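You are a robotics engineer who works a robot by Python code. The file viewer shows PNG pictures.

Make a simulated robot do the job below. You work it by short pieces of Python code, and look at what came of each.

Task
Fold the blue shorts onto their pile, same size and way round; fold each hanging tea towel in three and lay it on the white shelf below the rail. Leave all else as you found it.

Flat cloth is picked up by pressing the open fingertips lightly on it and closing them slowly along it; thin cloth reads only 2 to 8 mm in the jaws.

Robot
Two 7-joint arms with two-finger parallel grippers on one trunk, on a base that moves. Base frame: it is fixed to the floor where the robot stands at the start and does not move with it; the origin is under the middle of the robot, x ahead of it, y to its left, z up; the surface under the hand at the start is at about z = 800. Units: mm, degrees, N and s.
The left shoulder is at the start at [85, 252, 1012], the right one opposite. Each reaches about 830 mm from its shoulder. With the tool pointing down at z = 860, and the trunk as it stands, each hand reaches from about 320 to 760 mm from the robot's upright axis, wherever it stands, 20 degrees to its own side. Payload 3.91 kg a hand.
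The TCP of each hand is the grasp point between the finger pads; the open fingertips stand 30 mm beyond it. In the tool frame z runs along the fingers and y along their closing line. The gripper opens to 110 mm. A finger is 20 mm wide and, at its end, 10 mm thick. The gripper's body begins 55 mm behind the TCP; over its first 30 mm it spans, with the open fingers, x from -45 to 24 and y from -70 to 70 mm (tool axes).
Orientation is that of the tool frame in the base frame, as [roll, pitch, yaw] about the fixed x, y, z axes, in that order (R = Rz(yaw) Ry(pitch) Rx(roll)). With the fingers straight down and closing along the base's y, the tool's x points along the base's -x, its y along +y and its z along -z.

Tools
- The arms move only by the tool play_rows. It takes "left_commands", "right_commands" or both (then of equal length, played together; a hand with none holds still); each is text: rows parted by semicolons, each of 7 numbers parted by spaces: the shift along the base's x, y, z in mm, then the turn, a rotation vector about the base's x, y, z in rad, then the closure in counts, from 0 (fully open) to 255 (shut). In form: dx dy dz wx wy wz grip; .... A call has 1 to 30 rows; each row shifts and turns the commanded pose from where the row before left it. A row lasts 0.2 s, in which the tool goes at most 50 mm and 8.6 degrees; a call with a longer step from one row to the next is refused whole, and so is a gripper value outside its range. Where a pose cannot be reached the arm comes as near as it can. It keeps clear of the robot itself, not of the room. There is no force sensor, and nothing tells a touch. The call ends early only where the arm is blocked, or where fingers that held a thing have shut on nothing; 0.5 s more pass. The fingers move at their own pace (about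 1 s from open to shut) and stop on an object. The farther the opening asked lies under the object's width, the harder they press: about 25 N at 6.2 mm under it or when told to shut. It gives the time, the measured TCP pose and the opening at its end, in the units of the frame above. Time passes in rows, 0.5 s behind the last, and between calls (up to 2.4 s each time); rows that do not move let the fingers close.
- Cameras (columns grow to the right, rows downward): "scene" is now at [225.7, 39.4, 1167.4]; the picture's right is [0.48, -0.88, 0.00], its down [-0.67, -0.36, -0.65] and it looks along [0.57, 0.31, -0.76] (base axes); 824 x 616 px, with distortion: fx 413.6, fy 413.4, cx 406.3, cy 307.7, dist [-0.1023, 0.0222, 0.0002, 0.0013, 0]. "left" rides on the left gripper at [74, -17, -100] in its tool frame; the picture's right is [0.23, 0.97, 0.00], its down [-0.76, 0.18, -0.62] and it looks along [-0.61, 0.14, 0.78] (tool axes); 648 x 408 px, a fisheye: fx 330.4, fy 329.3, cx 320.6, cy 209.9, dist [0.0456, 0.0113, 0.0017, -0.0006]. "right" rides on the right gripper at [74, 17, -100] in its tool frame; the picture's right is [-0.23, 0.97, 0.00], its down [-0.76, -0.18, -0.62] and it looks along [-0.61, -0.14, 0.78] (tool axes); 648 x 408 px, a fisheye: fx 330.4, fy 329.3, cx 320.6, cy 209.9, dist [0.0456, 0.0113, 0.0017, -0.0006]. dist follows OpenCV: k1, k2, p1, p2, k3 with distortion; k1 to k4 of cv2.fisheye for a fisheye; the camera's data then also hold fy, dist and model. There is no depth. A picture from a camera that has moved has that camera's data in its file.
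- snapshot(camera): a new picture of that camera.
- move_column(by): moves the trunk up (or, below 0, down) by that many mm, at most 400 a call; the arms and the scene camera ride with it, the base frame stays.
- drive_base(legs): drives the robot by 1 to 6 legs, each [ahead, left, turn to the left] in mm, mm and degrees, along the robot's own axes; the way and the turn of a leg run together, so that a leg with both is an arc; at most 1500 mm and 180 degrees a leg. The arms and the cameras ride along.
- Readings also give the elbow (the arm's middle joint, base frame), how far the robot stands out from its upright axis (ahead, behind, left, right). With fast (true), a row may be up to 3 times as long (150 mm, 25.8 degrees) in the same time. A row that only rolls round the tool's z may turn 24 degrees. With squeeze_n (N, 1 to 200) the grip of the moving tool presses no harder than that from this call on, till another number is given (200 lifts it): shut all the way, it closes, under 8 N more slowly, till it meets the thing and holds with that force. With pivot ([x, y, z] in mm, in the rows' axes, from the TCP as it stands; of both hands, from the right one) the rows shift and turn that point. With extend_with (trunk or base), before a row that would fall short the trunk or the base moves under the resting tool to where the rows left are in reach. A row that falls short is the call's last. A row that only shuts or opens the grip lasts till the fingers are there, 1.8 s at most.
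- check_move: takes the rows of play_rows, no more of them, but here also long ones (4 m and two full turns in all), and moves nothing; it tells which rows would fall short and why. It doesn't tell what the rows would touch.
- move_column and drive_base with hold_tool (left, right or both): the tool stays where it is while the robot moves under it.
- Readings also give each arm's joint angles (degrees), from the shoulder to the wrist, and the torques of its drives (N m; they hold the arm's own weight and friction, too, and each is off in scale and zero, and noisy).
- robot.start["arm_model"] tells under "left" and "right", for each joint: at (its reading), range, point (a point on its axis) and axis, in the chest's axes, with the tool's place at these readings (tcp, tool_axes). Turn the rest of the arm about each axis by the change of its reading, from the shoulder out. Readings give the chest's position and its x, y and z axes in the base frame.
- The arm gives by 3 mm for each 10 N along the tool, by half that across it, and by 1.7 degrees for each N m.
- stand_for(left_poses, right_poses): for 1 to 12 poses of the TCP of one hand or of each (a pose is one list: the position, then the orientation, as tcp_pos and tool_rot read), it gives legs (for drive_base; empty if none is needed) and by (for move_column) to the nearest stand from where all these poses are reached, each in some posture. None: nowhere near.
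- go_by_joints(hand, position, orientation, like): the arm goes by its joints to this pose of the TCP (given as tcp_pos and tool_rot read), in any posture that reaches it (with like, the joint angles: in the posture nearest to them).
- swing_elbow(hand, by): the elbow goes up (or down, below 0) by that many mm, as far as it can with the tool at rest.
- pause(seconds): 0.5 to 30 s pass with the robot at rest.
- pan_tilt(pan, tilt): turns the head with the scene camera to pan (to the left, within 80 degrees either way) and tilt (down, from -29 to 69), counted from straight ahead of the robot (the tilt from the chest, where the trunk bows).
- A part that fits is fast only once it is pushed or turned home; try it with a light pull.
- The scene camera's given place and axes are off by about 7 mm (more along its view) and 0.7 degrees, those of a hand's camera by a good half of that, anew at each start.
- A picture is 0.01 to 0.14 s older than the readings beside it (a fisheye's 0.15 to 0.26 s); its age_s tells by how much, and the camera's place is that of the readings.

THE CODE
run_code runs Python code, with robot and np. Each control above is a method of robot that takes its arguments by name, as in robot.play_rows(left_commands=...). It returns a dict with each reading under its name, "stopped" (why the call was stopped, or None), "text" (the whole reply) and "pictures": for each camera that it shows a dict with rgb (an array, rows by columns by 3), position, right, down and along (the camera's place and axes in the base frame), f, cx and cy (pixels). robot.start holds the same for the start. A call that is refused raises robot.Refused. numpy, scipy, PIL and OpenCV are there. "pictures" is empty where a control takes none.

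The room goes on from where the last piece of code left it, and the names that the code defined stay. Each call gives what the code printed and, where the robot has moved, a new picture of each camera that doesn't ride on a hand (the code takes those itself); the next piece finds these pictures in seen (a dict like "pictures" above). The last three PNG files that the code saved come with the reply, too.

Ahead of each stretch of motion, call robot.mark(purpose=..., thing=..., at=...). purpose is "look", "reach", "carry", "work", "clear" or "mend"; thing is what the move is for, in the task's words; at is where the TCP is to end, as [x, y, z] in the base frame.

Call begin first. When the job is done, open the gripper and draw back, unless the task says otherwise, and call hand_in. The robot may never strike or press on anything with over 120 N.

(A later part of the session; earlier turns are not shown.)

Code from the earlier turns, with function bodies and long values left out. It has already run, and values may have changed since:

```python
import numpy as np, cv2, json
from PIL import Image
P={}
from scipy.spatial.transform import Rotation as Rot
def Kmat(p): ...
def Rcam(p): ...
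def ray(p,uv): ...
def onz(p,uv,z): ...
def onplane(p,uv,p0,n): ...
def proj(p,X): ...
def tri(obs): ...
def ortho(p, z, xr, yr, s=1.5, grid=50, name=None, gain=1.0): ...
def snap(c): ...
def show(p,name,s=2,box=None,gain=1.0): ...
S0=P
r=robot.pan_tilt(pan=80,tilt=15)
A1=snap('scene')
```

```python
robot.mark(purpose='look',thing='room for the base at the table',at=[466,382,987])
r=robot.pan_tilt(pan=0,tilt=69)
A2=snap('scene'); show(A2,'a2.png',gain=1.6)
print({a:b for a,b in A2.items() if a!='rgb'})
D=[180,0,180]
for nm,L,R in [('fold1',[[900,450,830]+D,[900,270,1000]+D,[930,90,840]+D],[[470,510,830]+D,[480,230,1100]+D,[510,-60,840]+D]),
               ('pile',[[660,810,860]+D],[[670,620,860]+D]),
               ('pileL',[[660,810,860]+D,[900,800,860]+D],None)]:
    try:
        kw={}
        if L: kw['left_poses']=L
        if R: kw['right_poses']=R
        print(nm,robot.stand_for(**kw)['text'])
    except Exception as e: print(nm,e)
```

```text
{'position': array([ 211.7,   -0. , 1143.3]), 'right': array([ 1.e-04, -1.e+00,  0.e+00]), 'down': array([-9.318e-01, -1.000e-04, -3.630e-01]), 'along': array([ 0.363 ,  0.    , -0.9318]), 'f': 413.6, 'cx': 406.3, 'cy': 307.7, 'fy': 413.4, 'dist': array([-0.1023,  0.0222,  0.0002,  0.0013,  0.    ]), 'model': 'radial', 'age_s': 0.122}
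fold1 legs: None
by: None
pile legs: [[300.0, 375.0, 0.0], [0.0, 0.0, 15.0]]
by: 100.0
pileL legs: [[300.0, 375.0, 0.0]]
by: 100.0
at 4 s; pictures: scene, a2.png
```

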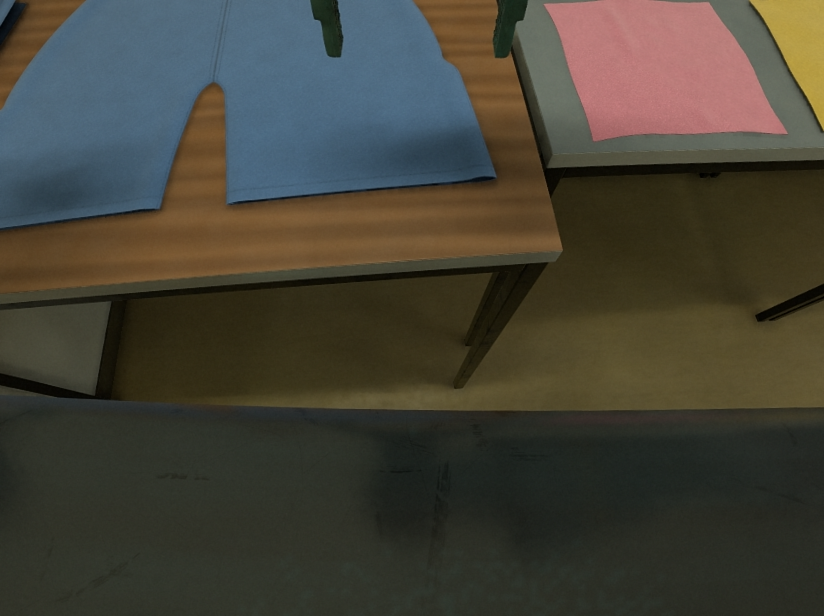

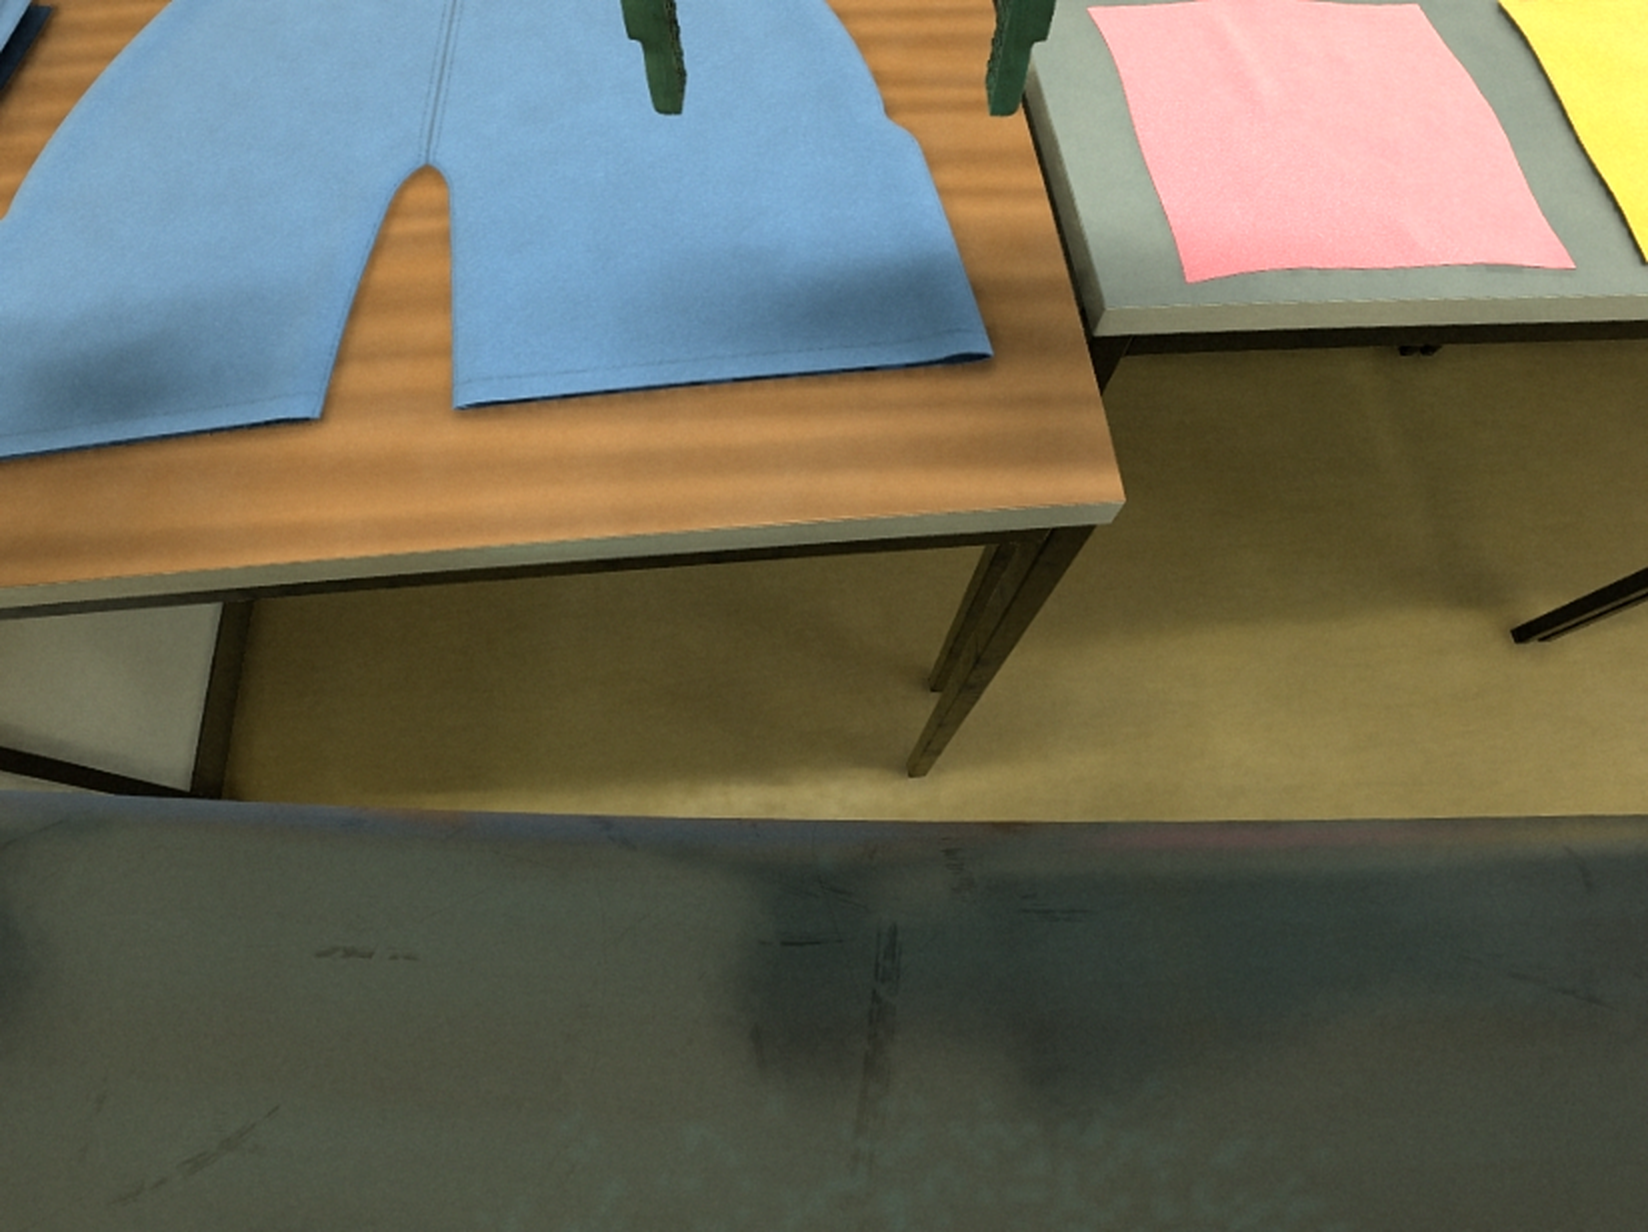

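```python
def h(u,v,s=2): return [(u+.5)/s-.5,(v+.5)/s-.5]
sc,lc,rc=S0['scene'],S0['left'],S0['right']
for nm,obs in [('Lout',[(sc,h(331,503)),(lc,h(987,159)),(A1,h(1060,1015))]),
 ('Lin',[(sc,h(670,621)),(lc,h(382,80)),(A2,h(320,418))]),
 ('Rin',[(sc,h(784,665)),(lc,h(234,74)),(A2,h(455,408))]),
 ('Rout',[(sc,h(1301,837)),(rc,h(448,188)),(A2,h(993,356))]),
 ('crotch',[(sc,h(847,455)),(rc,h(1135,338)),(lc,h(345,401)),(A2,h(427,165))]),
 ('tabcorner',[(sc,h(1400,1052)),(rc,h(263,62)),(A2,h(1125,499))]),
 ('pile NL',[(sc,[137,126.5]),(lc,h(1186,552)),(A1,[549.5,383])]),
 ('shelf corner',[(sc,h(172,634)),(A1,h(877,1037))]),
 ]:
    X,e=tri(obs); print(nm,X.round(1),e,[onz(p,uv,800)[0][:2].round(0).tolist() for p,uv in obs])
AM=robot.start['arm_model']
def fk(side,q):
    m=AM[side]; R=np.eye(3); t=np.zeros(3); pts=[]; axs=[]
    for i in range(7):
        a=np.array(m['axis'][i]); a=a/np.linalg.norm(a); p=np.array(m['point'][i])
        pts.append(R@p+t); axs.append(R@a)
        Ri=Rot.from_rotvec(a*np.radians(q[i]-m['at'][i])).as_matrix()
        t=R@(p-Ri@p)+t; R=R@Ri
    return R@np.array(m['tcp'])+t, R@np.array(m['tool_axes']).T, np.array(pts), np.array(axs)
for s in ['left','right']:
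    p,R,pts,ax=fk(s,[0,0,0,0,0,0,0]); print(s,p.round(),R.round(2),pts.round(),ax.round(2))
print(robot.check_move(left_commands='434 68 -157 0 0 0 0')['text'])
print(robot.check_move(left_commands='300 0 -157 0 0 0 0')['text'])
```

```text
Lout [430.9 538.9 798.9] [6.5, 3.0, 4.1] [[435.0, 532.0], [428.0, 539.0], [429.0, 542.0]]
Lin [462.5 263.  792.1] [2.4, 0.3, 2.2] [[460.0, 261.0], [460.0, 266.0], [455.0, 255.0]]
Rin [466.6 187.9 792.3] [1.8, 0.3, 1.8] [[463.0, 186.0], [465.0, 192.0], [459.0, 182.0]]
Rout [493.6 -92.3 794.9] [0.8, 1.4, 1.8] [[491.0, -90.0], [492.0, -89.0], [489.0, -93.0]]
crotch [646.1 244.2 797.2] [4.4, 8.2, 2.8, 6.4] [[646.0, 239.0], [642.0, 251.0], [645.0, 248.0], [639.0, 235.0]]
tabcorner [ 410.6 -151.9  791.8] [2.3, 1.4, 1.1] [[407.0, -145.0], [411.0, -149.0], [406.0, -149.0]]
pile NL [638.7 873.6 822.4] [10.0, 7.6, 2.6] [[674.0, 920.0], [652.0, 920.0], [664.0, 920.0]]
shelf corner [319.4 632.7 719.9] [1.2, 1.2] [[304.0, 527.0], [295.0, 547.0]]
left [  20.  252. -830.] [[-1.  0. -0.]
 [-0.  1.  0.]
 [ 0.  0. -1.]] [[  20.  182.    0.]
 [  20.  252.    0.]
 [  20.  252. -100.]
 [  50.  252. -333.]
 [  20.  252. -431.]
 [  20.  252. -640.]
 [  20.  252. -695.]] [[ 0. -1.  0.]
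 [ 1.  0.  0.]
 [ 0. -0.  1.]
 [ 0. -1.  0.]
 [-0. -0.  1.]
 [ 0. -1. -0.]
 [ 0. -0.  1.]]
right [  20. -252. -830.] [[-1.  0.  0.]
 [ 0.  1. -0.]
 [-0. -0. -1.]] [[  20. -182.    0.]
 [  20. -252.    0.]
 [  20. -252. -100.]
 [  50. -252. -333.]
 [  20. -252. -431.]
 [  20. -252. -640.]
 [  20. -252. -695.]] [[ 0. -1.  0.]
 [-1.  0. -0.]
 [ 0.  0. -1.]
 [ 0. -1.  0.]
 [ 0. -0. -1.]
 [ 0. -1.  0.]
 [ 0. -0. -1.]]
left hand would fall short: row 1 (row 1: joint 2 at its end (1 is at the shoulder); short by 232.0 mm and 0.0 degrees; no clear posture reaches the last pose from here; it does with the base 300.0 mm ahead and 0.0 to the left; with extend_with the robot looks for a place from which the rows are in reach)
left hand would fall short: row 1 (row 1: joint 2 at its end (1 is at the shoulder); short by 91.0 mm and 0.0 degrees; no clear posture reaches the last pose from here; it does with the base 100.0 mm ahead and 0.0 to the left; with extend_with the robot looks for a place from which the rows are in reach)
at 4 s; pictures: scene
```

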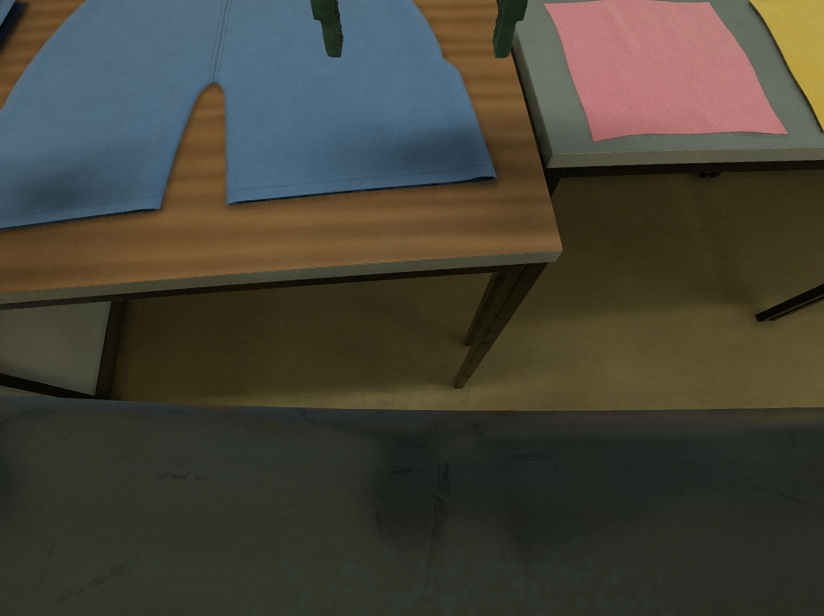

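```python
from scipy.optimize import least_squares
def Rz(d): return Rot.from_euler('z',d,degrees=True).as_matrix()
def Rx(d): return Rot.from_euler('x',d,degrees=True).as_matrix()
def Ry(d): return Rot.from_euler('y',d,degrees=True).as_matrix()
RD=np.diag([-1.,1,-1])
def rpy(R): return Rot.from_matrix(R).as_euler('xyz',degrees=True)
def Rof(e): return Rot.from_euler('xyz',e,degrees=True).as_matrix()
def rv(R): return Rot.from_matrix(R).as_rotvec()
def rod(a,t):
    K=np.array([[0,-a[2],a[1]],[a[2],0,-a[0]],[-a[1],a[0],0]]); return np.eye(3)+np.sin(t)*K+(1-np.cos(t))*K@K
Z={}
for s in ['left','right']:
    p,R,pts,ax=fk(s,[0]*7); Z[s]=(p.round(),R.round(),pts.round(),ax.round())
LIM=np.array(AM['left']['range'])
def fk0(s,q):
    p0,R0,P0,A0=Z[s]; R=np.eye(3); t=np.zeros(3); pts=np.zeros((7,3)); axs=np.zeros((7,3))
    for i in range(7):
        pts[i]=R@P0[i]+t; axs[i]=R@A0[i]; Ri=rod(A0[i],np.radians(q[i])); t=R@(P0[i]-Ri@P0[i])+t; R=R@Ri
    return R@p0+t,R@R0,pts,axs
def ik_all(s,p,R,n=48):
    """analytic: all swivel solutions; p,R in chest axes. returns list of (q,elbow,wrist,margin)"""
    sg=1 if s=='left' else -1
    S=np.array([20,252.*sg,0]); W=p-190*R[:,2]; d=np.linalg.norm(W-S)
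    l1=np.hypot(333,30); l2=np.hypot(307,30)
    c=(d*d-l1*l1-l2*l2)/(2*l1*l2)
    if abs(c)>1: return []
    q4=np.arccos(c)+np.arctan2(30,333)+np.arctan2(30,307)
    if not(2<=np.degrees(q4)<=144): return []
    R4=rod(np.array([0,-1.,0]),q4); E0=np.array([30,0,-333.]); W0=E0+R4@np.array([-30,0,-307.])
    u0=W0/np.linalg.norm(W0); u=(W-S)/d
    ax=np.cross(u0,u); Ra=rod(ax/np.linalg.norm(ax),np.arccos(np.clip(u0@u,-1,1)))
    out=[]
    Rs=np.array([rod(u,ph)@Ra for ph in np.linspace(0,2*np.pi,n,endpoint=False)])
    e=Rot.from_matrix(Rs).as_euler('YXZ',degrees=True)
    Rw=np.einsum('nji,jk->nik',Rs@R4,R@RD.T)
    w=Rot.from_matrix(Rw).as_euler('ZYZ',degrees=True)
    wr=lambda a:(a+180)%360-180
    for i in range(n):
        for a in (e[i],np.array([e[i,0]+180,180-e[i,1],e[i,2]+180])):
            qa=np.array([wr(-a[0]),wr(a[1]*sg),wr(a[2]*sg)])
            ma=np.minimum(qa-LIM[:3,0],LIM[:3,1]-qa).min()
            if ma<0: continue
            for b in (w[i],np.array([w[i,0]+180,-w[i,1],w[i,2]+180])):
                qb=np.array([wr(b[0]*sg),wr(-b[1]),wr(b[2]*sg)])
                mb=np.minimum(qb-LIM[4:,0],LIM[4:,1]-qb).min()
                if mb<0: continue
                out.append((np.r_[qa,np.degrees(q4),qb],S+Rs[i]@E0,W,min(ma,mb,144-np.degrees(q4),np.degrees(q4)-15)))
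    return out
CH_p=np.array([69.,0,1023.7]); CH_R=np.array(robot.start['chest axes']).T
for s in ['left','right']:
    p=CH_R.T@(np.array(robot.start[s+'_tcp_pos'])-CH_p); R=CH_R.T@Rof(robot.start[s+'_tool_rot'])
    sol=ik_all(s,p,R,180); q0=np.array(robot.start[s+'_joint angles'])
    b=min(sol,key=lambda t:np.abs(t[0]-q0).sum()); print(s,len(sol),b[0].round(1),q0,(CH_R@b[1]+CH_p).round())
print(onz(A1,[h(785,830),h(877,1037),h(0,907)],720).round())
print(onz(A1,[h(835,817),h(1100,783)],794).round())
print(onz(sc,[h(0,470),h(275,283),h(525,143),h(1195,262),h(1400,1052),h(1393,440)],794).round())
print(onz(A2,[h(916,776),h(936,690),h(235,795),h(270,600)],0).round(), onz(sc,[h(393,868),h(1018,1192),h(495,712),h(335,920)],0).round())
```

```text
left 90 [ 12.  124.3  31.6 106.1 121.  -84.8  31.2] [ 11.7 124.1  32.1 106.  120.7 -85.2  31.4] [ 187.  518. 1187.]
right 66 [ 139.3   11.7  -82.    87.   -76.2  101.4 -102.5] [ 139.    11.7  -81.7   87.   -76.5  101.6 -102.4] [ 406. -290. 1098.]
[[ 293.  982.  720.]
 [ 318.  632.  720.]
 [-564.  928.  720.]]
[[331. 870. 794.]
 [649. 890. 794.]]
[[ 336.  829.  794.]
 [ 637.  874.  794.]
 [1035.  897.  794.]
 [1099.   78.  794.]
 [ 410. -148.  794.]
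 [ 879. -118.  794.]]
[[ 419. -143.    0.]
 [ 543. -177.    0.]
 [ 380.  834.    0.]
 [ 684.  851.    0.]] [[ 359.  837.    0.]
 [ 419. -136.    0.]
 [ 655.  893.    0.]
 [ 255.  854.    0.]]
at 4 s; pictures: none, as the robot has not moved
```

```python
def segd(a,b,c,d):
    # a,b: (N,3) ; c,d: (M,3) -> (N,M) min distance by sampling one segment
    ts=np.linspace(0,1,7)
    Pn=a[:,None,:]+(b-a)[:,None,:]*ts[None,:,None]
    v=(d-c); vv=(v*v).sum(1)+1e-9
    w=Pn[:,:,None,:]-c[None,None]
    t=np.clip((w*v).sum(-1)/vv,0,1)
    return np.linalg.norm(w-t[...,None]*v,axis=-1).min(1)
def handcaps(s,p,R):
    sg=-17 if s=='left' else 17
    T=lambda *v:p+R@np.array(v,float)
    return [(T(0,0,-190),T(0,0,-110),52),(T(-10,-50,-85),T(-10,50,-85),40),(T(80,sg,-110),T(80,sg,-110),28),(T(0,0,-50),T(0,0,20),25)]
def chestclear(Pc):
    lo=np.array([-120,-185,-330.]); hi=np.array([130,185,85.])
    d=np.linalg.norm(np.maximum(np.maximum(lo-Pc,Pc-hi),0),axis=-1)
    dh=np.linalg.norm(Pc-np.array([-20,0,230.]),axis=-1)-110
    return np.minimum(d,dh)
def tochest(base,p,R,ch=None):
    cp,cR=ch if ch else (CH_p,CH_R)
    B=Rz(base[2]); pb=B.T@(np.array(p,float)-np.array([base[0],base[1],0]))
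    return cR.T@(pb-cp),cR.T@B.T@R
def armsols(s,p,R,n=24):
    sol=ik_all(s,p,R,n)
    if not sol: return None
    E=np.array([t[1] for t in sol]); W=sol[0][2]; m=np.array([t[3] for t in sol])
    hc=min(min(chestclear(a)-r,chestclear(b)-r) for a,b,r in handcaps(s,p,R))
    fc=np.min([chestclear(E+(W-E)*t)-60 for t in (0,.33,.66)],axis=0)
    return dict(E=E,W=W,m=m,c=np.minimum(fc,hc),q=np.array([t[0] for t in sol]),caps=handcaps(s,p,R))
def score2(base,pl,Rl,pr,Rr,ch=None,detail=False):
    a=armsols('left',*tochest(base,pl,Rl,ch)); b=armsols('right',*tochest(base,pr,Rr,ch))
    if a is None or b is None: return (-999,None) if detail else -999
    def caps(x,sg):
        n=len(x['E']); S=np.tile([20,252.*sg,0],(n,1)); W=np.tile(x['W'],(n,1))
        return [(S,x['E'],58),(x['E'],W,60)]+[(p[None],q[None],r) for p,q,r in x['caps']]
    M=np.full((len(a['E']),len(b['E'])),999.)
    for p,q,r in caps(a,1):
        for p2,q2,r2 in caps(b,-1): M=np.minimum(M,segd(p,q,p2,q2)-r-r2)
    M=np.minimum(M,np.minimum(a['c'],a['m']*3)[:,None]); M=np.minimum(M,np.minimum(b['c'],b['m']*3)[None])
    i,j=np.unravel_index(M.argmax(),M.shape)
    return (M.max(),a['q'][i].round(),b['q'][j].round()) if detail else M.max()
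ZT=795
SH=Rz(4.6); C0=np.array([646,244,0.])
def sh(a,l,z=0): return C0+SH@np.array([a,l,0])+np.array([0,0,ZT+z])
def tip2tcp(p,R): return np.array(p,float)-30*R[:,2]
import time, itertools
t0=time.time(); res=[]
for far in ['left','right']:
  for bx,by,bt in itertools.product([100,150,200],[100,200,300],[-40,-25,-10,5,20,35]):
    tot=[]
    for ph in (0,90,175):
        c,s_=np.cos(np.radians(ph)),np.sin(np.radians(ph)); best=-999
        for tf,tn in itertools.product([20,45],[0,-20]):
            Rf=SH@Ry(-tf)@RD; Rn=SH@Ry(-tn)@RD
            pf=tip2tcp(sh(255,185*c,150*s_),Rf); pn=tip2tcp(sh(-150,292*c,240*s_),Rn)
            v=score2((bx,by,bt),pf,Rf,pn,Rn) if far=='left' else score2((bx,by,bt),pn,Rn,pf,Rf)
            best=max(best,v)
        tot.append(round(best))
    res.append((min(tot),far,bx,by,bt,tot))
res.sort(reverse=True)
for r in res[:12]: print(r)
for k in range(3):
    print(k,[(r[5][k],)+r[1:5] for r in sorted(res,key=lambda r:-r[5][k])[:10]])
print(time.time()-t0)
```

```text
(-999, 'right', 200, 300, 35, [87, -999, -999])
(-999, 'right', 200, 300, 20, [61, 2, -999])
(-999, 'right', 200, 300, 5, [18, 0, -999])
(-999, 'right', 200, 300, -10, [-999, -30, -999])
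(-999, 'right', 200, 300, -25, [-999, -999, -39])
(-999, 'right', 200, 300, -40, [-999, -999, -999])
(-999, 'right', 200, 200, 35, [75, 2, -999])
(-999, 'right', 200, 200, 20, [64, -25, -999])
(-999, 'right', 200, 200, 5, [-999, -47, -999])
(-999, 'right', 200, 200, -10, [-999, -34, -2])
(-999, 'right', 200, 200, -25, [-999, -999, -75])
(-999, 'right', 200, 200, -40, [-999, -999, -999])
0 [(96, 'right', 100, 200, 35), (94, 'right', 100, 300, 35), (93, 'right', 150, 200, 35), (90, 'right', 150, 300, 35), (87, 'right', 200, 300, 35), (84, 'right', 150, 300, 20), (81, 'right', 200, 100, 35), (80, 'right', 100, 300, 20), (75, 'right', 200, 200, 35), (75, 'right', 150, 100, 35)]
1 [(40, 'left', 150, 100, 5), (39, 'left', 100, 100, 5), (36, 'right', 150, 300, 5), (34, 'right', 100, 100, 35), (29, 'right', 100, 300, 5), (27, 'right', 100, 200, 5), (27, 'right', 100, 100, 20), (27, 'left', 100, 200, -10), (24, 'right', 100, 200, 20), (24, 'left', 100, 200, 5)]
2 [(97, 'left', 200, 300, -40), (94, 'left', 100, 300, -40), (93, 'left', 100, 200, -25), (93, 'left', 100, 100, -25), (90, 'left', 150, 200, -25), (90, 'left', 150, 200, -40), (90, 'left', 150, 100, -25), (89, 'left', 200, 200, -40), (87, 'left', 150, 300, -40), (87, 'left', 100, 100, -10)]
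4.239592552185059
at 4 s; pictures: none, as the robot has not moved
```

```python
wn=Rz(4.1)@np.array([0,1.,0])
for wy in (865,900):
    w0=np.array([330,wy,0.])
    print('mount',onplane(A1,[h(786,350)],w0,wn).round(),'shelf back',onplane(A1,[h(785,830),h(0,907)],w0,wn).round())
    print('rail',onplane(A1,[h(812,345),h(720,330),h(392,328),h(282,331),h(437,595),h(313,593)],w0-wn*90,wn).round())
t0=time.time(); res=[]
for far,rng,lh in [('right',itertools.product([50,90,130,170],[60,120,180,240],[15,25,35,45]),0),('left',itertools.product([50,90,130,170],[200,260,320],[-40,-30,-20,-10]),-280)]:
  for bx,by,bt in rng:
    tot=[];ar=[]
    for (lf,zf,ln,zn,roll,tfs) in [(0,0,0,0,0,[0,15,30]),(lh,350,lh,310,0,[30,45,60]),(lh+290,15,lh+255,15,-30,[0,15,30,45])]:
        best=-999;bb=None
        for tf,tn in itertools.product(tfs,[0,20]):
            Rf=SH@Rx(roll)@Ry(-tf)@RD; Rn=SH@Rx(roll)@Ry(-tn)@RD
            pf=tip2tcp(sh(255,lf,zf),Rf); pn=tip2tcp(sh(-145,ln,zn),Rn)
            v=score2((bx,by,bt),pf,Rf,pn,Rn) if far=='left' else score2((bx,by,bt),pn,Rn,pf,Rf)
            if v>best+3: best=v;bb=(tf,tn)
        tot.append(round(best));ar.append(bb)
    res.append((min(tot),far,bx,by,bt,tot,ar))
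res.sort(key=lambda r:-r[0])
for f in ('right','left'):
    for r in [r for r in res if r[1]==f][:10]: print(r)
print(time.time()-t0, (Rx(-30)@RD)[:,2])
```

```text
mount [[ 281.  862. 1266.]] shelf back [[ 276.  861.  789.]
 [-458.  809.  793.]]
rail [[ 289.  772. 1265.]
 [ 216.  767. 1276.]
 [ -22.  750. 1278.]
 [ -98.  744. 1277.]
 [ -10.  750. 1079.]
 [-100.  744. 1086.]]
mount [[ 287.  897. 1268.]] shelf back [[ 281.  897.  769.]
 [-487.  841.  773.]]
rail [[ 295.  807. 1267.]
 [ 219.  802. 1278.]
 [ -32.  784. 1280.]
 [-112.  778. 1280.]
 [ -19.  785. 1071.]
 [-114.  778. 1079.]]
(-68, 'right', 170, 180, 45, [-51, -68, 24], [(0, 20), (30, 20), (45, 0)])
(-999, 'right', 50, 60, 15, [-999, -999, -999], [None, None, None])
(-999, 'right', 50, 60, 25, [-999, -999, -999], [None, None, None])
(-999, 'right', 50, 60, 35, [44, 32, -999], [(30, 0), (60, 20), None])
(-999, 'right', 50, 60, 45, [36, 11, -999], [(30, 20), (45, 20), None])
(-999, 'right', 50, 120, 15, [-999, -999, -999], [None, None, None])
(-999, 'right', 50, 120, 25, [-999, 25, -999], [None, (60, 20), None])
(-999, 'right', 50, 120, 35, [45, 15, -999], [(30, 20), (45, 20), None])
(-999, 'right', 50, 120, 45, [11, -999, -999], [(15, 20), None, None])
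(-999, 'right', 50, 180, 15, [-999, 10, -999], [None, (60, 20), None])
(-52, 'left', 170, 320, -40, [30, 19, -52], [(0, 0), (60, 0), (0, 20)])
(-999, 'left', 50, 200, -40, [-999, 45, -999], [None, (60, 20), None])
(-999, 'left', 50, 200, -30, [-999, -999, -999], [None, None, None])
(-999, 'left', 50, 200, -20, [31, -999, -999], [(30, 20), None, None])
(-999, 'left', 50, 200, -10, [27, -999, 17], [(30, 20), None, (30, 20)])
(-999, 'left', 50, 260, -40, [-999, -999, -999], [None, None, None])
(-999, 'left', 50, 260, -30, [28, -999, -999], [(15, 20), None, None])
(-999, 'left', 50, 260, -20, [61, -999, 19], [(30, 20), None, (15, 20)])
(-999, 'left', 50, 260, -10, [-999, -999, 41], [None, None, (30, 20)])
(-999, 'left', 50, 320, -40, [22, -999, -999], [(15, 20), None, None])
8.47177243232727 [ 0.        -0.5       -0.8660254]
at 4 s; pictures: none, as the robot has not moved
```

```python
t0=time.time(); res=[]
def keyposes(lend,aend,rot):
    # returns tips for top and end; frame of the laid shorts: origin on fold line at crotch level
    F=Rz(4.6+rot); O=sh(aend,lend)
    f=lambda a,l,z:O+F@np.array([a,l,0])+[0,0,z]
    return F,[(f(255,-290,325),f(-145,-290,290)),(f(255,-10,15),f(-145,-45,15))]
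def bestpose(base,far,F,tf_,tn_,opts):
    best=-999;bb=None
    for roll,tf,tn in opts:
        Rf=F@Rx(roll)@Ry(-tf)@RD; Rn=F@Rx(roll)@Ry(-tn)@RD
        pf=tip2tcp(tf_,Rf); pn=tip2tcp(tn_,Rn)
        v=score2(base,pf,Rf,pn,Rn) if far=='left' else score2(base,pn,Rn,pf,Rf)
        if v>best+3: best=v;bb=(roll,tf,tn)
    return round(best),bb
good=[]
for far,rng in [('right',itertools.product([50,90,130,170],[40,80,120,160],[15,25,35,45])),('left',itertools.product([50,90,130,170],[200,250,300],[-35,-25,-15,-5]))]:
    for b in rng:
        v,o=bestpose(b,far,SH,sh(255,0),sh(-145,0),[(0,tf,tn) for tf in (0,15,30) for tn in (-15,0,15)])
        good.append((v,far,b,o))
good.sort(key=lambda r:-r[0])
for f in ('right','left'):
    print([g for g in good if g[1]==f][:10])
cands=[g for g in good if g[1]=='right'][:4]+[g for g in good if g[1]=='left'][:4]
for g in cands:
    far=g[1]
    for lend,aend,rot in itertools.product([0,80,160,240],[0,-40],[0,-15 if far=='right' else 15]):
        F,kp=keyposes(lend,aend,rot)
        e=bestpose(g[2],far,F,*kp[1],[(r,tf,tn) for r in (-20,) for tf in (20,40) for tn in (-15,10)])
        if e[0]<20: continue
        t=bestpose(g[2],far,F,*kp[0],[(r,tf,tn) for r in (-30,0,30) for tf in (50,75) for tn in (20,50)])
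        res.append((min(g[0],e[0],t[0]),g,lend,aend,rot,t,e))
res.sort(key=lambda r:-r[0])
for f in ('right','left'):
    for r in [r for r in res if r[1][1]==f][:8]: print(r)
print(time.time()-t0)
```

```text
[(99, 'right', (130, 80, 25), (0, 30, 0)), (89, 'right', (170, 80, 25), (0, 15, -15)), (87, 'right', (130, 40, 35), (0, 30, 15)), (86, 'right', (90, 40, 35), (0, 30, 15)), (86, 'right', (170, 40, 35), (0, 15, 0)), (84, 'right', (170, 40, 25), (0, 30, -15)), (83, 'right', (90, 120, 25), (0, 30, 15)), (83, 'right', (130, 120, 25), (0, 30, 0)), (79, 'right', (130, 160, 15), (0, 30, 0)), (76, 'right', (170, 120, 25), (0, 15, -15))]
[(90, 'left', (90, 300, -15), (0, 30, 0)), (81, 'left', (130, 300, -15), (0, 30, -15)), (74, 'left', (130, 250, -5), (0, 30, 0)), (73, 'left', (90, 200, -5), (0, 30, 15)), (72, 'left', (90, 250, -15), (0, 30, 15)), (70, 'left', (130, 200, -5), (0, 30, 0)), (68, 'left', (130, 250, -15), (0, 15, 0)), (67, 'left', (170, 300, -15), (0, 15, -15)), (67, 'left', (170, 300, -5), (0, 30, -15)), (66, 'left', (90, 300, -25), (0, 15, 15))]
(-29, (86, 'right', (90, 40, 35), (0, 30, 15)), 0, 0, -15, (-29, (-30, 50, 20)), (91, (-20, 40, 10)))
(-36, (99, 'right', (130, 80, 25), (0, 30, 0)), 0, 0, 0, (-36, (-30, 50, 20)), (70, (-20, 40, 10)))
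(-44, (87, 'right', (130, 40, 35), (0, 30, 15)), 0, 0, 0, (-44, (-30, 50, 20)), (95, (-20, 40, 10)))
(-45, (86, 'right', (90, 40, 35), (0, 30, 15)), 0, -40, 0, (-45, (-30, 50, 20)), (95, (-20, 40, 10)))
(-46, (87, 'right', (130, 40, 35), (0, 30, 15)), 80, -40, 0, (-46, (-30, 50, 20)), (65, (-20, 40, 10)))
(-48, (86, 'right', (90, 40, 35), (0, 30, 15)), 0, 0, 0, (-48, (-30, 50, 20)), (77, (-20, 40, 10)))
(-50, (89, 'right', (170, 80, 25), (0, 15, -15)), 80, 0, 0, (-50, (-30, 50, 20)), (35, (-20, 40, -15)))
(-51, (99, 'right', (130, 80, 25), (0, 30, 0)), 80, -40, 0, (-51, (-30, 50, 20)), (39, (-20, 40, -15)))
(11, (74, 'left', (130, 250, -5), (0, 30, 0)), 160, 0, 15, (11, (-30, 75, 50)), (29, (-20, 20, 10)))
(2, (81, 'left', (130, 300, -15), (0, 30, -15)), 80, -40, 0, (2, (-30, 50, 20)), (38, (-20, 20, -15)))
(-14, (74, 'left', (130, 250, -5), (0, 30, 0)), 80, -40, 0, (-14, (-30, 75, 20)), (45, (-20, 20, -15)))
(-999, (90, 'left', (90, 300, -15), (0, 30, 0)), 0, 0, 0, (-999, None), (75, (-20, 20, 10)))
(-999, (90, 'left', (90, 300, -15), (0, 30, 0)), 0, 0, 15, (-999, None), (71, (-20, 20, 10)))
(-999, (90, 'left', (90, 300, -15), (0, 30, 0)), 0, -40, 0, (-999, None), (60, (-20, 20, -15)))
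(-999, (90, 'left', (90, 300, -15), (0, 30, 0)), 0, -40, 15, (-999, None), (64, (-20, 20, -15)))
(-999, (90, 'left', (90, 300, -15), (0, 30, 0)), 80, 0, 0, (-999, None), (40, (-20, 20, 10)))
8.907265901565552
at 4 s; pictures: none, as the robot has not moved
```

```python
ST=robot.start
def cur(s,st=None):
    st=st or ST
    return np.array(st[s+'_tcp_pos'],float),Rof(st[s+'_tool_rot'])
def basepose(st=None): return np.array((st or ST)['robot x, y, heading'],float)
def remap(p,R,frm,to):
    # pose given for a robot at base 'frm' -> same pose relative to a robot at base 'to'
    B=Rz(to[2]-frm[2]); return B@(np.array(p,float)-[frm[0],frm[1],0])+[to[0],to[1],0],B@R
def longrows(p0,R0,W,g=0):
    rows=[]
    for p,R in W:
        d=p-p0; w=rv(R@R0.T); rows.append('%.1f %.1f %.1f %.4f %.4f %.4f %d'%(*d,*w,g)); p0,R0=p,R
    return ';'.join(rows)
def vcheck(base,WL=None,WR=None):
    b0=basepose(); kw={}
    for s,W in (('left',WL),('right',WR)):
        if W: kw[s+'_commands']=longrows(*cur(s),[remap(p,R,base,b0) if base is not None else (p,R) for p,R in W])
    return robot.check_move(**kw)['text']
def TP(tip,R): return (tip2tcp(tip,R),R)
def path1(le,tf0=30,tn0=0):
    o=lambda roll,t,yaw=0:SH@Rz(yaw)@Rx(roll)@Ry(-t)@RD
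    L=[TP(sh(255,0,90),o(0,tf0)),TP(sh(255,0,0),o(0,tf0)),TP(sh(250,(le-190)/2,170),o(0,45)),TP(sh(235,le-190,335),o(0,60)),TP(sh(250,le-160,200),o(0,45)),TP(sh(255,le-10,15),o(-20,30))]
    R=[TP(sh(-145,0,90),o(0,tn0)),TP(sh(-145,0,0),o(0,tn0)),TP(sh(-145,(le-290)/2,160),o(0,10)),TP(sh(-150,le-300,305),o(0,20)),TP(sh(-148,le-200,175),o(0,10)),TP(sh(-145,le-45,15),o(-10,0))]
    return L,R
for base in [(110,290,-12),(130,280,-10),(100,300,-15),(130,300,-15)]:
    for le in (40,90):
        L,R=path1(le)
        print(base,le,[round(score2(base,*a,*b)) for a,b in zip(L,R)],vcheck(base,L,R))
```

```text
(110, 290, -12) 40 [61, 93, 53, -999, -999, 74] left hand would fall short: row 1, 2, 3, 4, 5, 6 (row 1: joint 2 at its end (1 is at the shoulder); short by 136.0 mm and 11.0 degrees; another posture of the arm reaches the last pose; with extend_with the robot looks for a place from which the rows are in reach)
right hand would fall short: row 4, 5 (row 4: the arm would meet the robot's body; short by 179.0 mm and 10.0 degrees; another posture of the arm reaches the last pose; with extend_with the robot looks for a place from which the rows are in reach)
(110, 290, -12) 90 [61, 93, 51, 35, 45, 55] left hand would fall short: row 1, 2, 3, 4, 5, 6 (row 1: joint 2 at its end (1 is at the shoulder); short by 136.0 mm and 11.0 degrees; another posture of the arm reaches the last pose; with extend_with the robot looks for a place from which the rows are in reach)
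right hand would fall short: row 4, 5 (row 4: the arm would meet the robot's body; short by 170.0 mm and 10.0 degrees; another posture of the arm reaches the last pose; with extend_with the robot looks for a place from which the rows are in reach)
(130, 280, -10) 40 [40, 76, 54, -999, 24, 66] left hand would fall short: row 1, 2, 3, 4, 5, 6 (row 1: joint 2 at its end (1 is at the shoulder); short by 137.0 mm and 11.0 degrees; another posture of the arm reaches the last pose; with extend_with the robot looks for a place from which the rows are in reach)
right hand would fall short: row 4, 5 (row 4: the arm would meet the robot's body; short by 197.0 mm and 10.0 degrees; another posture of the arm reaches the last pose; with extend_with the robot looks for a place from which the rows are in reach)
(130, 280, -10) 90 [40, 76, 43, 43, 44, 56] left hand would fall short: row 1, 2, 3, 4, 5, 6 (row 1: joint 2 at its end (1 is at the shoulder); short by 137.0 mm and 11.0 degrees; another posture of the arm reaches the last pose; with extend_with the robot looks for a place from which the rows are in reach)
right hand would fall short: row 3, 4, 5 (row 3: the arm would meet the robot's body; short by 4.0 mm and 0.0 degrees; another posture of the arm reaches the last pose; with extend_with the robot looks for a place from which the rows are in reach)
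(100, 300, -15) 40 [72, 91, 50, -999, -999, 71] left hand would fall short: row 1, 2, 3, 4, 5, 6 (row 1: joint 2 at its end (1 is at the shoulder); short by 119.0 mm and 11.0 degrees; another posture of the arm reaches the last pose; with extend_with the robot looks for a place from which the rows are in reach)
(100, 300, -15) 90 [72, 91, 58, 29, 49, 50] left hand would fall short: row 1, 2, 3, 4, 5, 6 (row 1: joint 2 at its end (1 is at the shoulder); short by 119.0 mm and 11.0 degrees; another posture of the arm reaches the last pose; with extend_with the robot looks for a place from which the rows are in reach)
right hand would fall short: row 4, 5 (row 4: the arm would meet the robot's body; short by 154.0 mm and 8.0 degrees; another posture of the arm reaches the last pose; with extend_with the robot looks for a place from which the rows are in reach)
(130, 300, -15) 40 [43, 78, 52, 10, 49, 67] left hand would fall short: row 1, 2, 3, 4, 5, 6 (row 1: joint 2 at its end (1 is at the shoulder); short by 100.0 mm and 10.0 degrees; another posture of the arm reaches the last pose; with extend_with the robot looks for a place from which the rows are in reach)
right hand would fall short: row 4, 5 (row 4: the arm would meet the robot's body; short by 188.0 mm and 9.0 degrees; another posture of the arm reaches the last pose; with extend_with the robot looks for a place from which the rows are in reach)
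(130, 300, -15) 90 [43, 78, 48, 34, 44, 51] left hand would fall short: row 1, 2, 3, 4, 5, 6 (row 1: joint 2 at its end (1 is at the shoulder); short by 100.0 mm and 10.0 degrees; another posture of the arm reaches the last pose; with extend_with the robot looks for a place from which the rows are in reach)
right hand would fall short: row 4, 5 (row 4: the arm would meet the robot's body; short by 178.0 mm and 9.0 degrees; another posture of the arm reaches the last pose; with extend_with the robot looks for a place from which the rows are in reach)
at 4 s; pictures: scene
```

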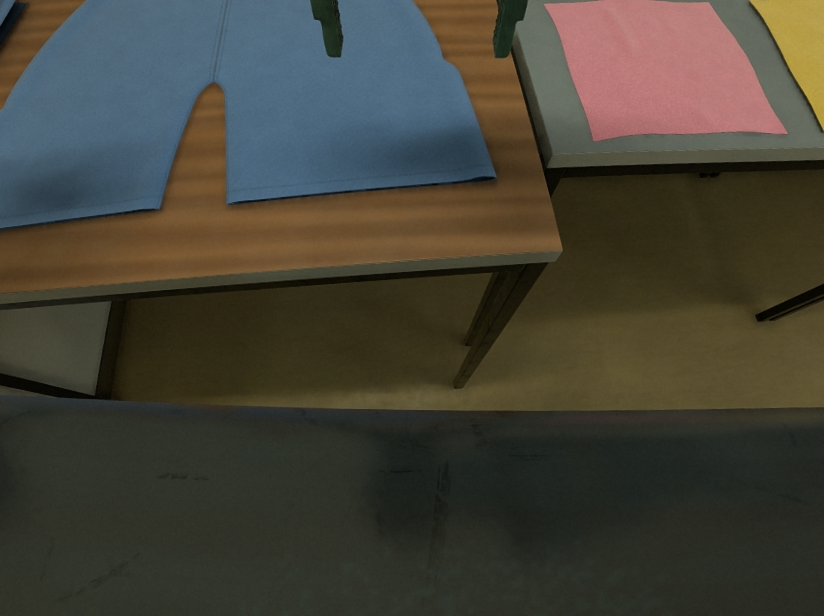

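```python
o=lambda roll,t,yaw=0:SH@Rz(yaw)@Rx(roll)@Ry(-t)@RD
def short(t): return t[:150]
for base in [(80,290,-12),(110,290,-12),(100,300,-18)]:
  for le in (70,):
    for (at,roll,tn) in [(-145,45,0),(-120,45,20),(-120,70,0),(-100,30,40),(-120,0,0),(-120,30,0)]:
        R=[TP(sh(-145,0,90),o(0,0)),TP(sh(-145,0,0),o(0,0)),TP(sh((at-145)/2,(le-290)/2,160),o(roll/2,tn/2)),TP(sh(at,le-300,305),o(roll,tn)),TP(sh((at-145)/2,le-200,175),o(roll/2,tn/2)),TP(sh(-145,le-45,15),o(-10,0))]
        print(base,le,at,roll,tn,short(vcheck(base,None,R)))
base=(110,290,-12)
L,R=path1(80)
for a,b in zip(L,R): print(score2(base,*a,*b,detail=True))
```

```text
(80, 290, -12) 70 -145 45 0 every row is in reach
(80, 290, -12) 70 -120 45 20 every row is in reach
(80, 290, -12) 70 -120 70 0 every row is in reach
(80, 290, -12) 70 -100 30 40 every row is in reach
(80, 290, -12) 70 -120 0 0 every row is in reach
(80, 290, -12) 70 -120 30 0 every row is in reach
(110, 290, -12) 70 -145 45 0 every row is in reach
(110, 290, -12) 70 -120 45 20 every row is in reach
(110, 290, -12) 70 -120 70 0 every row is in reach
(110, 290, -12) 70 -100 30 40 every row is in reach
(110, 290, -12) 70 -120 0 0 every row is in reach
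(110, 290, -12) 70 -120 30 0 every row is in reach
(100, 300, -18) 70 -145 45 0 every row is in reach
(100, 300, -18) 70 -120 45 20 every row is in reach
(100, 300, -18) 70 -120 70 0 every row is in reach
(100, 300, -18) 70 -100 30 40 every row is in reach
(100, 300, -18) 70 -120 0 0 every row is in reach
(100, 300, -18) 70 -120 30 0 every row is in reach
(np.float64(61.35946215600323), array([118.,   6., -57.,  49.,  39., -90.,  49.]), array([145.,  10., -93., 108., 109., -85.,  79.]))
(np.float64(92.9608767892932), array([116.,   9., -74.,  50.,  49., -78.,  57.]), array([ 136.,    9., -100.,  110.,   98.,  -79.,   83.]))
(np.float64(48.76068917906355), array([119.,  -2., -49.,  51.,  19., -90.,  51.]), array([154.,  30., -91., 118., 109., -87.,  72.]))
(np.float64(33.23588015379113), array([149., -12., -92.,  29.,  57., -75.,  59.]), array([ -4., 134.,  83., 109., 118., -92.,  49.]))
(np.float64(48.20413364567577), array([132.,  -5., -69.,  38.,  40., -83.,  55.]), array([ 143.,   31.,  -77.,  118.,  -75.,   99., -107.]))
(np.float64(59.26354991068126), array([ 88.,   6., -12.,  73.,  18., -89.,  34.]), array([ 141.,   -3., -101.,  102.,  103.,  -86.,   85.]))
at 4 s; pictures: scene
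```

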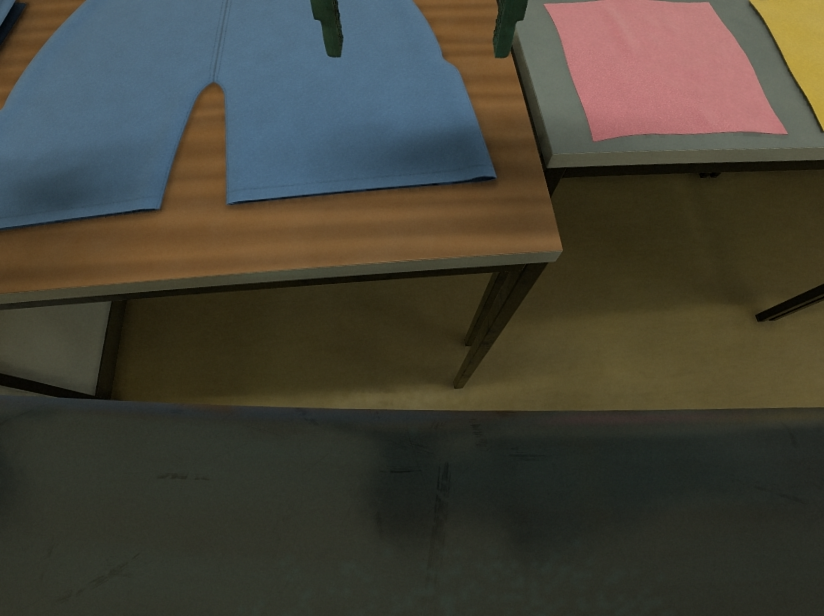

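```python
from scipy.interpolate import PchipInterpolator, CubicSpline
CMD={s:list(cur(s))+[0] for s in ('left','right')}
def upd(r,sync=False):
    global ST
    if 'left_tcp_pos' in r: ST=r
    if sync:
        for s in CMD: CMD[s][0],CMD[s][1]=cur(s)
    return r
def brief(r):
    print('t',r.get('time_s'),'stopped',r.get('stopped'),'base',r.get('robot x, y, heading'),'chest',r.get('chest position'))
    for s in ('left','right'):
        p,R=cur(s,r)
        print(s,r[s+'_tcp_pos'],r[s+'_tool_rot'],'w',r[s+'_gripper_width'],'tip',(p+30*R[:,2]).round(1),'err',(p-CMD[s][0]).round(1),'q',r[s+'_joint angles'],'elbow',r[s+'_elbow'])
    extra=[l for l in r['text'].split('\n') if not l.startswith(('left_','right_','time_s','trunk travel','robot x','stands out','chest','head pan'))]
    if extra: print(extra)
def G(w): return int(round(np.clip(255*(1-w/110.),0,255)))
def sample(s,W,ns,start=None):
    """W: list of (p,R[,grip]); ns: rows per segment. smooth (monotone) interpolation, at rest at both ends"""
    p0,R0,g0=start or CMD[s]
    T=np.r_[0,np.cumsum(ns)]
    Ps=[p0]; Rs=[R0]; Gs=[g0]
    for w in W:
        Ps.append(np.array(w[0],float)); Rs.append(w[1]); Gs.append(w[2] if len(w)>2 else Gs[-1])
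    Rm=Rs[len(Rs)//2] if len(Rs)>2 else Rs[0]
    V=np.c_[np.array(Ps),np.array([rv(R@Rm.T) for R in Rs])]
    f=PchipInterpolator(np.r_[-1,T,T[-1]+1],np.vstack([V[0],V,V[-1]]))
    out=[]
    for t in range(1,T[-1]+1):
        v=f(t); out.append((v[:3],Rot.from_rotvec(v[3:]).as_matrix()@Rm,int(round(np.interp(t,T,Gs)))))
    return out
def torows(p0,R0,S):
    rows=[];mx=[0,0]
    for p,R,g in S:
        d=p-p0; w=rv(R@R0.T); mx=[max(mx[0],np.linalg.norm(d)),max(mx[1],np.degrees(np.linalg.norm(w)))]
        rows.append('%.2f %.2f %.2f %.5f %.5f %.5f %d'%(*d,*w,g)); p0,R0=p,R
    return ';'.join(rows),mx
def play(L=None,R=None,ns=None,check=True,dry=False,**kw):
    S={s:sample(s,W,ns) for s,W in (('left',L),('right',R)) if W}
    n=int(np.sum(ns)); r=None
    for i in range(0,n,30):
        a={}
        for s in S:
            p0,R0=(CMD[s][:2] if i==0 else S[s][i-1][:2])
            a[s+'_commands'],mx=torows(p0,R0,S[s][i:i+30])
            if dry or mx[0]>50 or mx[1]>8.6: print(s,'max step',np.round(mx,1))
        if check or dry:
            t=robot.check_move(**a)['text']
            if dry or 'every row is in reach' not in t:
                print('CHECK:',t); return None
        r=upd(robot.play_rows(**a,**kw))
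        for s in S: CMD[s]=list(S[s][min(i+29,n-1)])
        if r['stopped']:
            brief(r); upd(r,True); return r
    brief(r); return r
B1=(110,290,-12)
robot.mark(purpose='reach',thing='waistband of the blue shorts',at=[566,250,975])
r=play(L=[(np.array([566,250,975.]),Ry(-4)@RD)],ns=[6])
r=upd(robot.pan_tilt(pan=48,tilt=28))
A3=snap('scene'); L3=snap('left')
uv=proj(A3,[[780,730,820]])[0].astype(int); print(uv)
show(A3,'z1.png',s=6,box=(uv[0]-130,uv[1]-70,uv[0]+130,uv[1]+80),gain=1.3)
ortho(A3,824,(550,1050),(450,1000),s=2.2,name='o1.png',gain=1.3)
show(L3,'l.png')
```

```text
t 5.2 stopped None base [1.2, -1.5, 0.0] chest [69.0, 0.0, 1023.2]
left [565.7, 250.0, 974.7] [-179.9, 4.0, -179.9] w 109.9 tip [567.8 250.  944.8] err [-0.3  0.  -0.3] q [-14.4, 142.0, 56.3, 91.1, 118.2, -81.2, 42.6] elbow [307.0, 436.8, 1178.8]
right [498.4, -3.9, 975.1] [-179.9, -0.1, -179.9] w 109.9 tip [498.3  -4.  945.1] err [-0.1  0.2  0.2] q [139.1, 11.7, -81.7, 87.0, -76.5, 101.7, -102.4] elbow [405.9, -290.1, 1096.2]
["left joints allow a turn about the tool's z of: [220.0, -130.0]"]
[396 276]
at 7 s; pictures: scene, z1.png, o1.png, l.png
```

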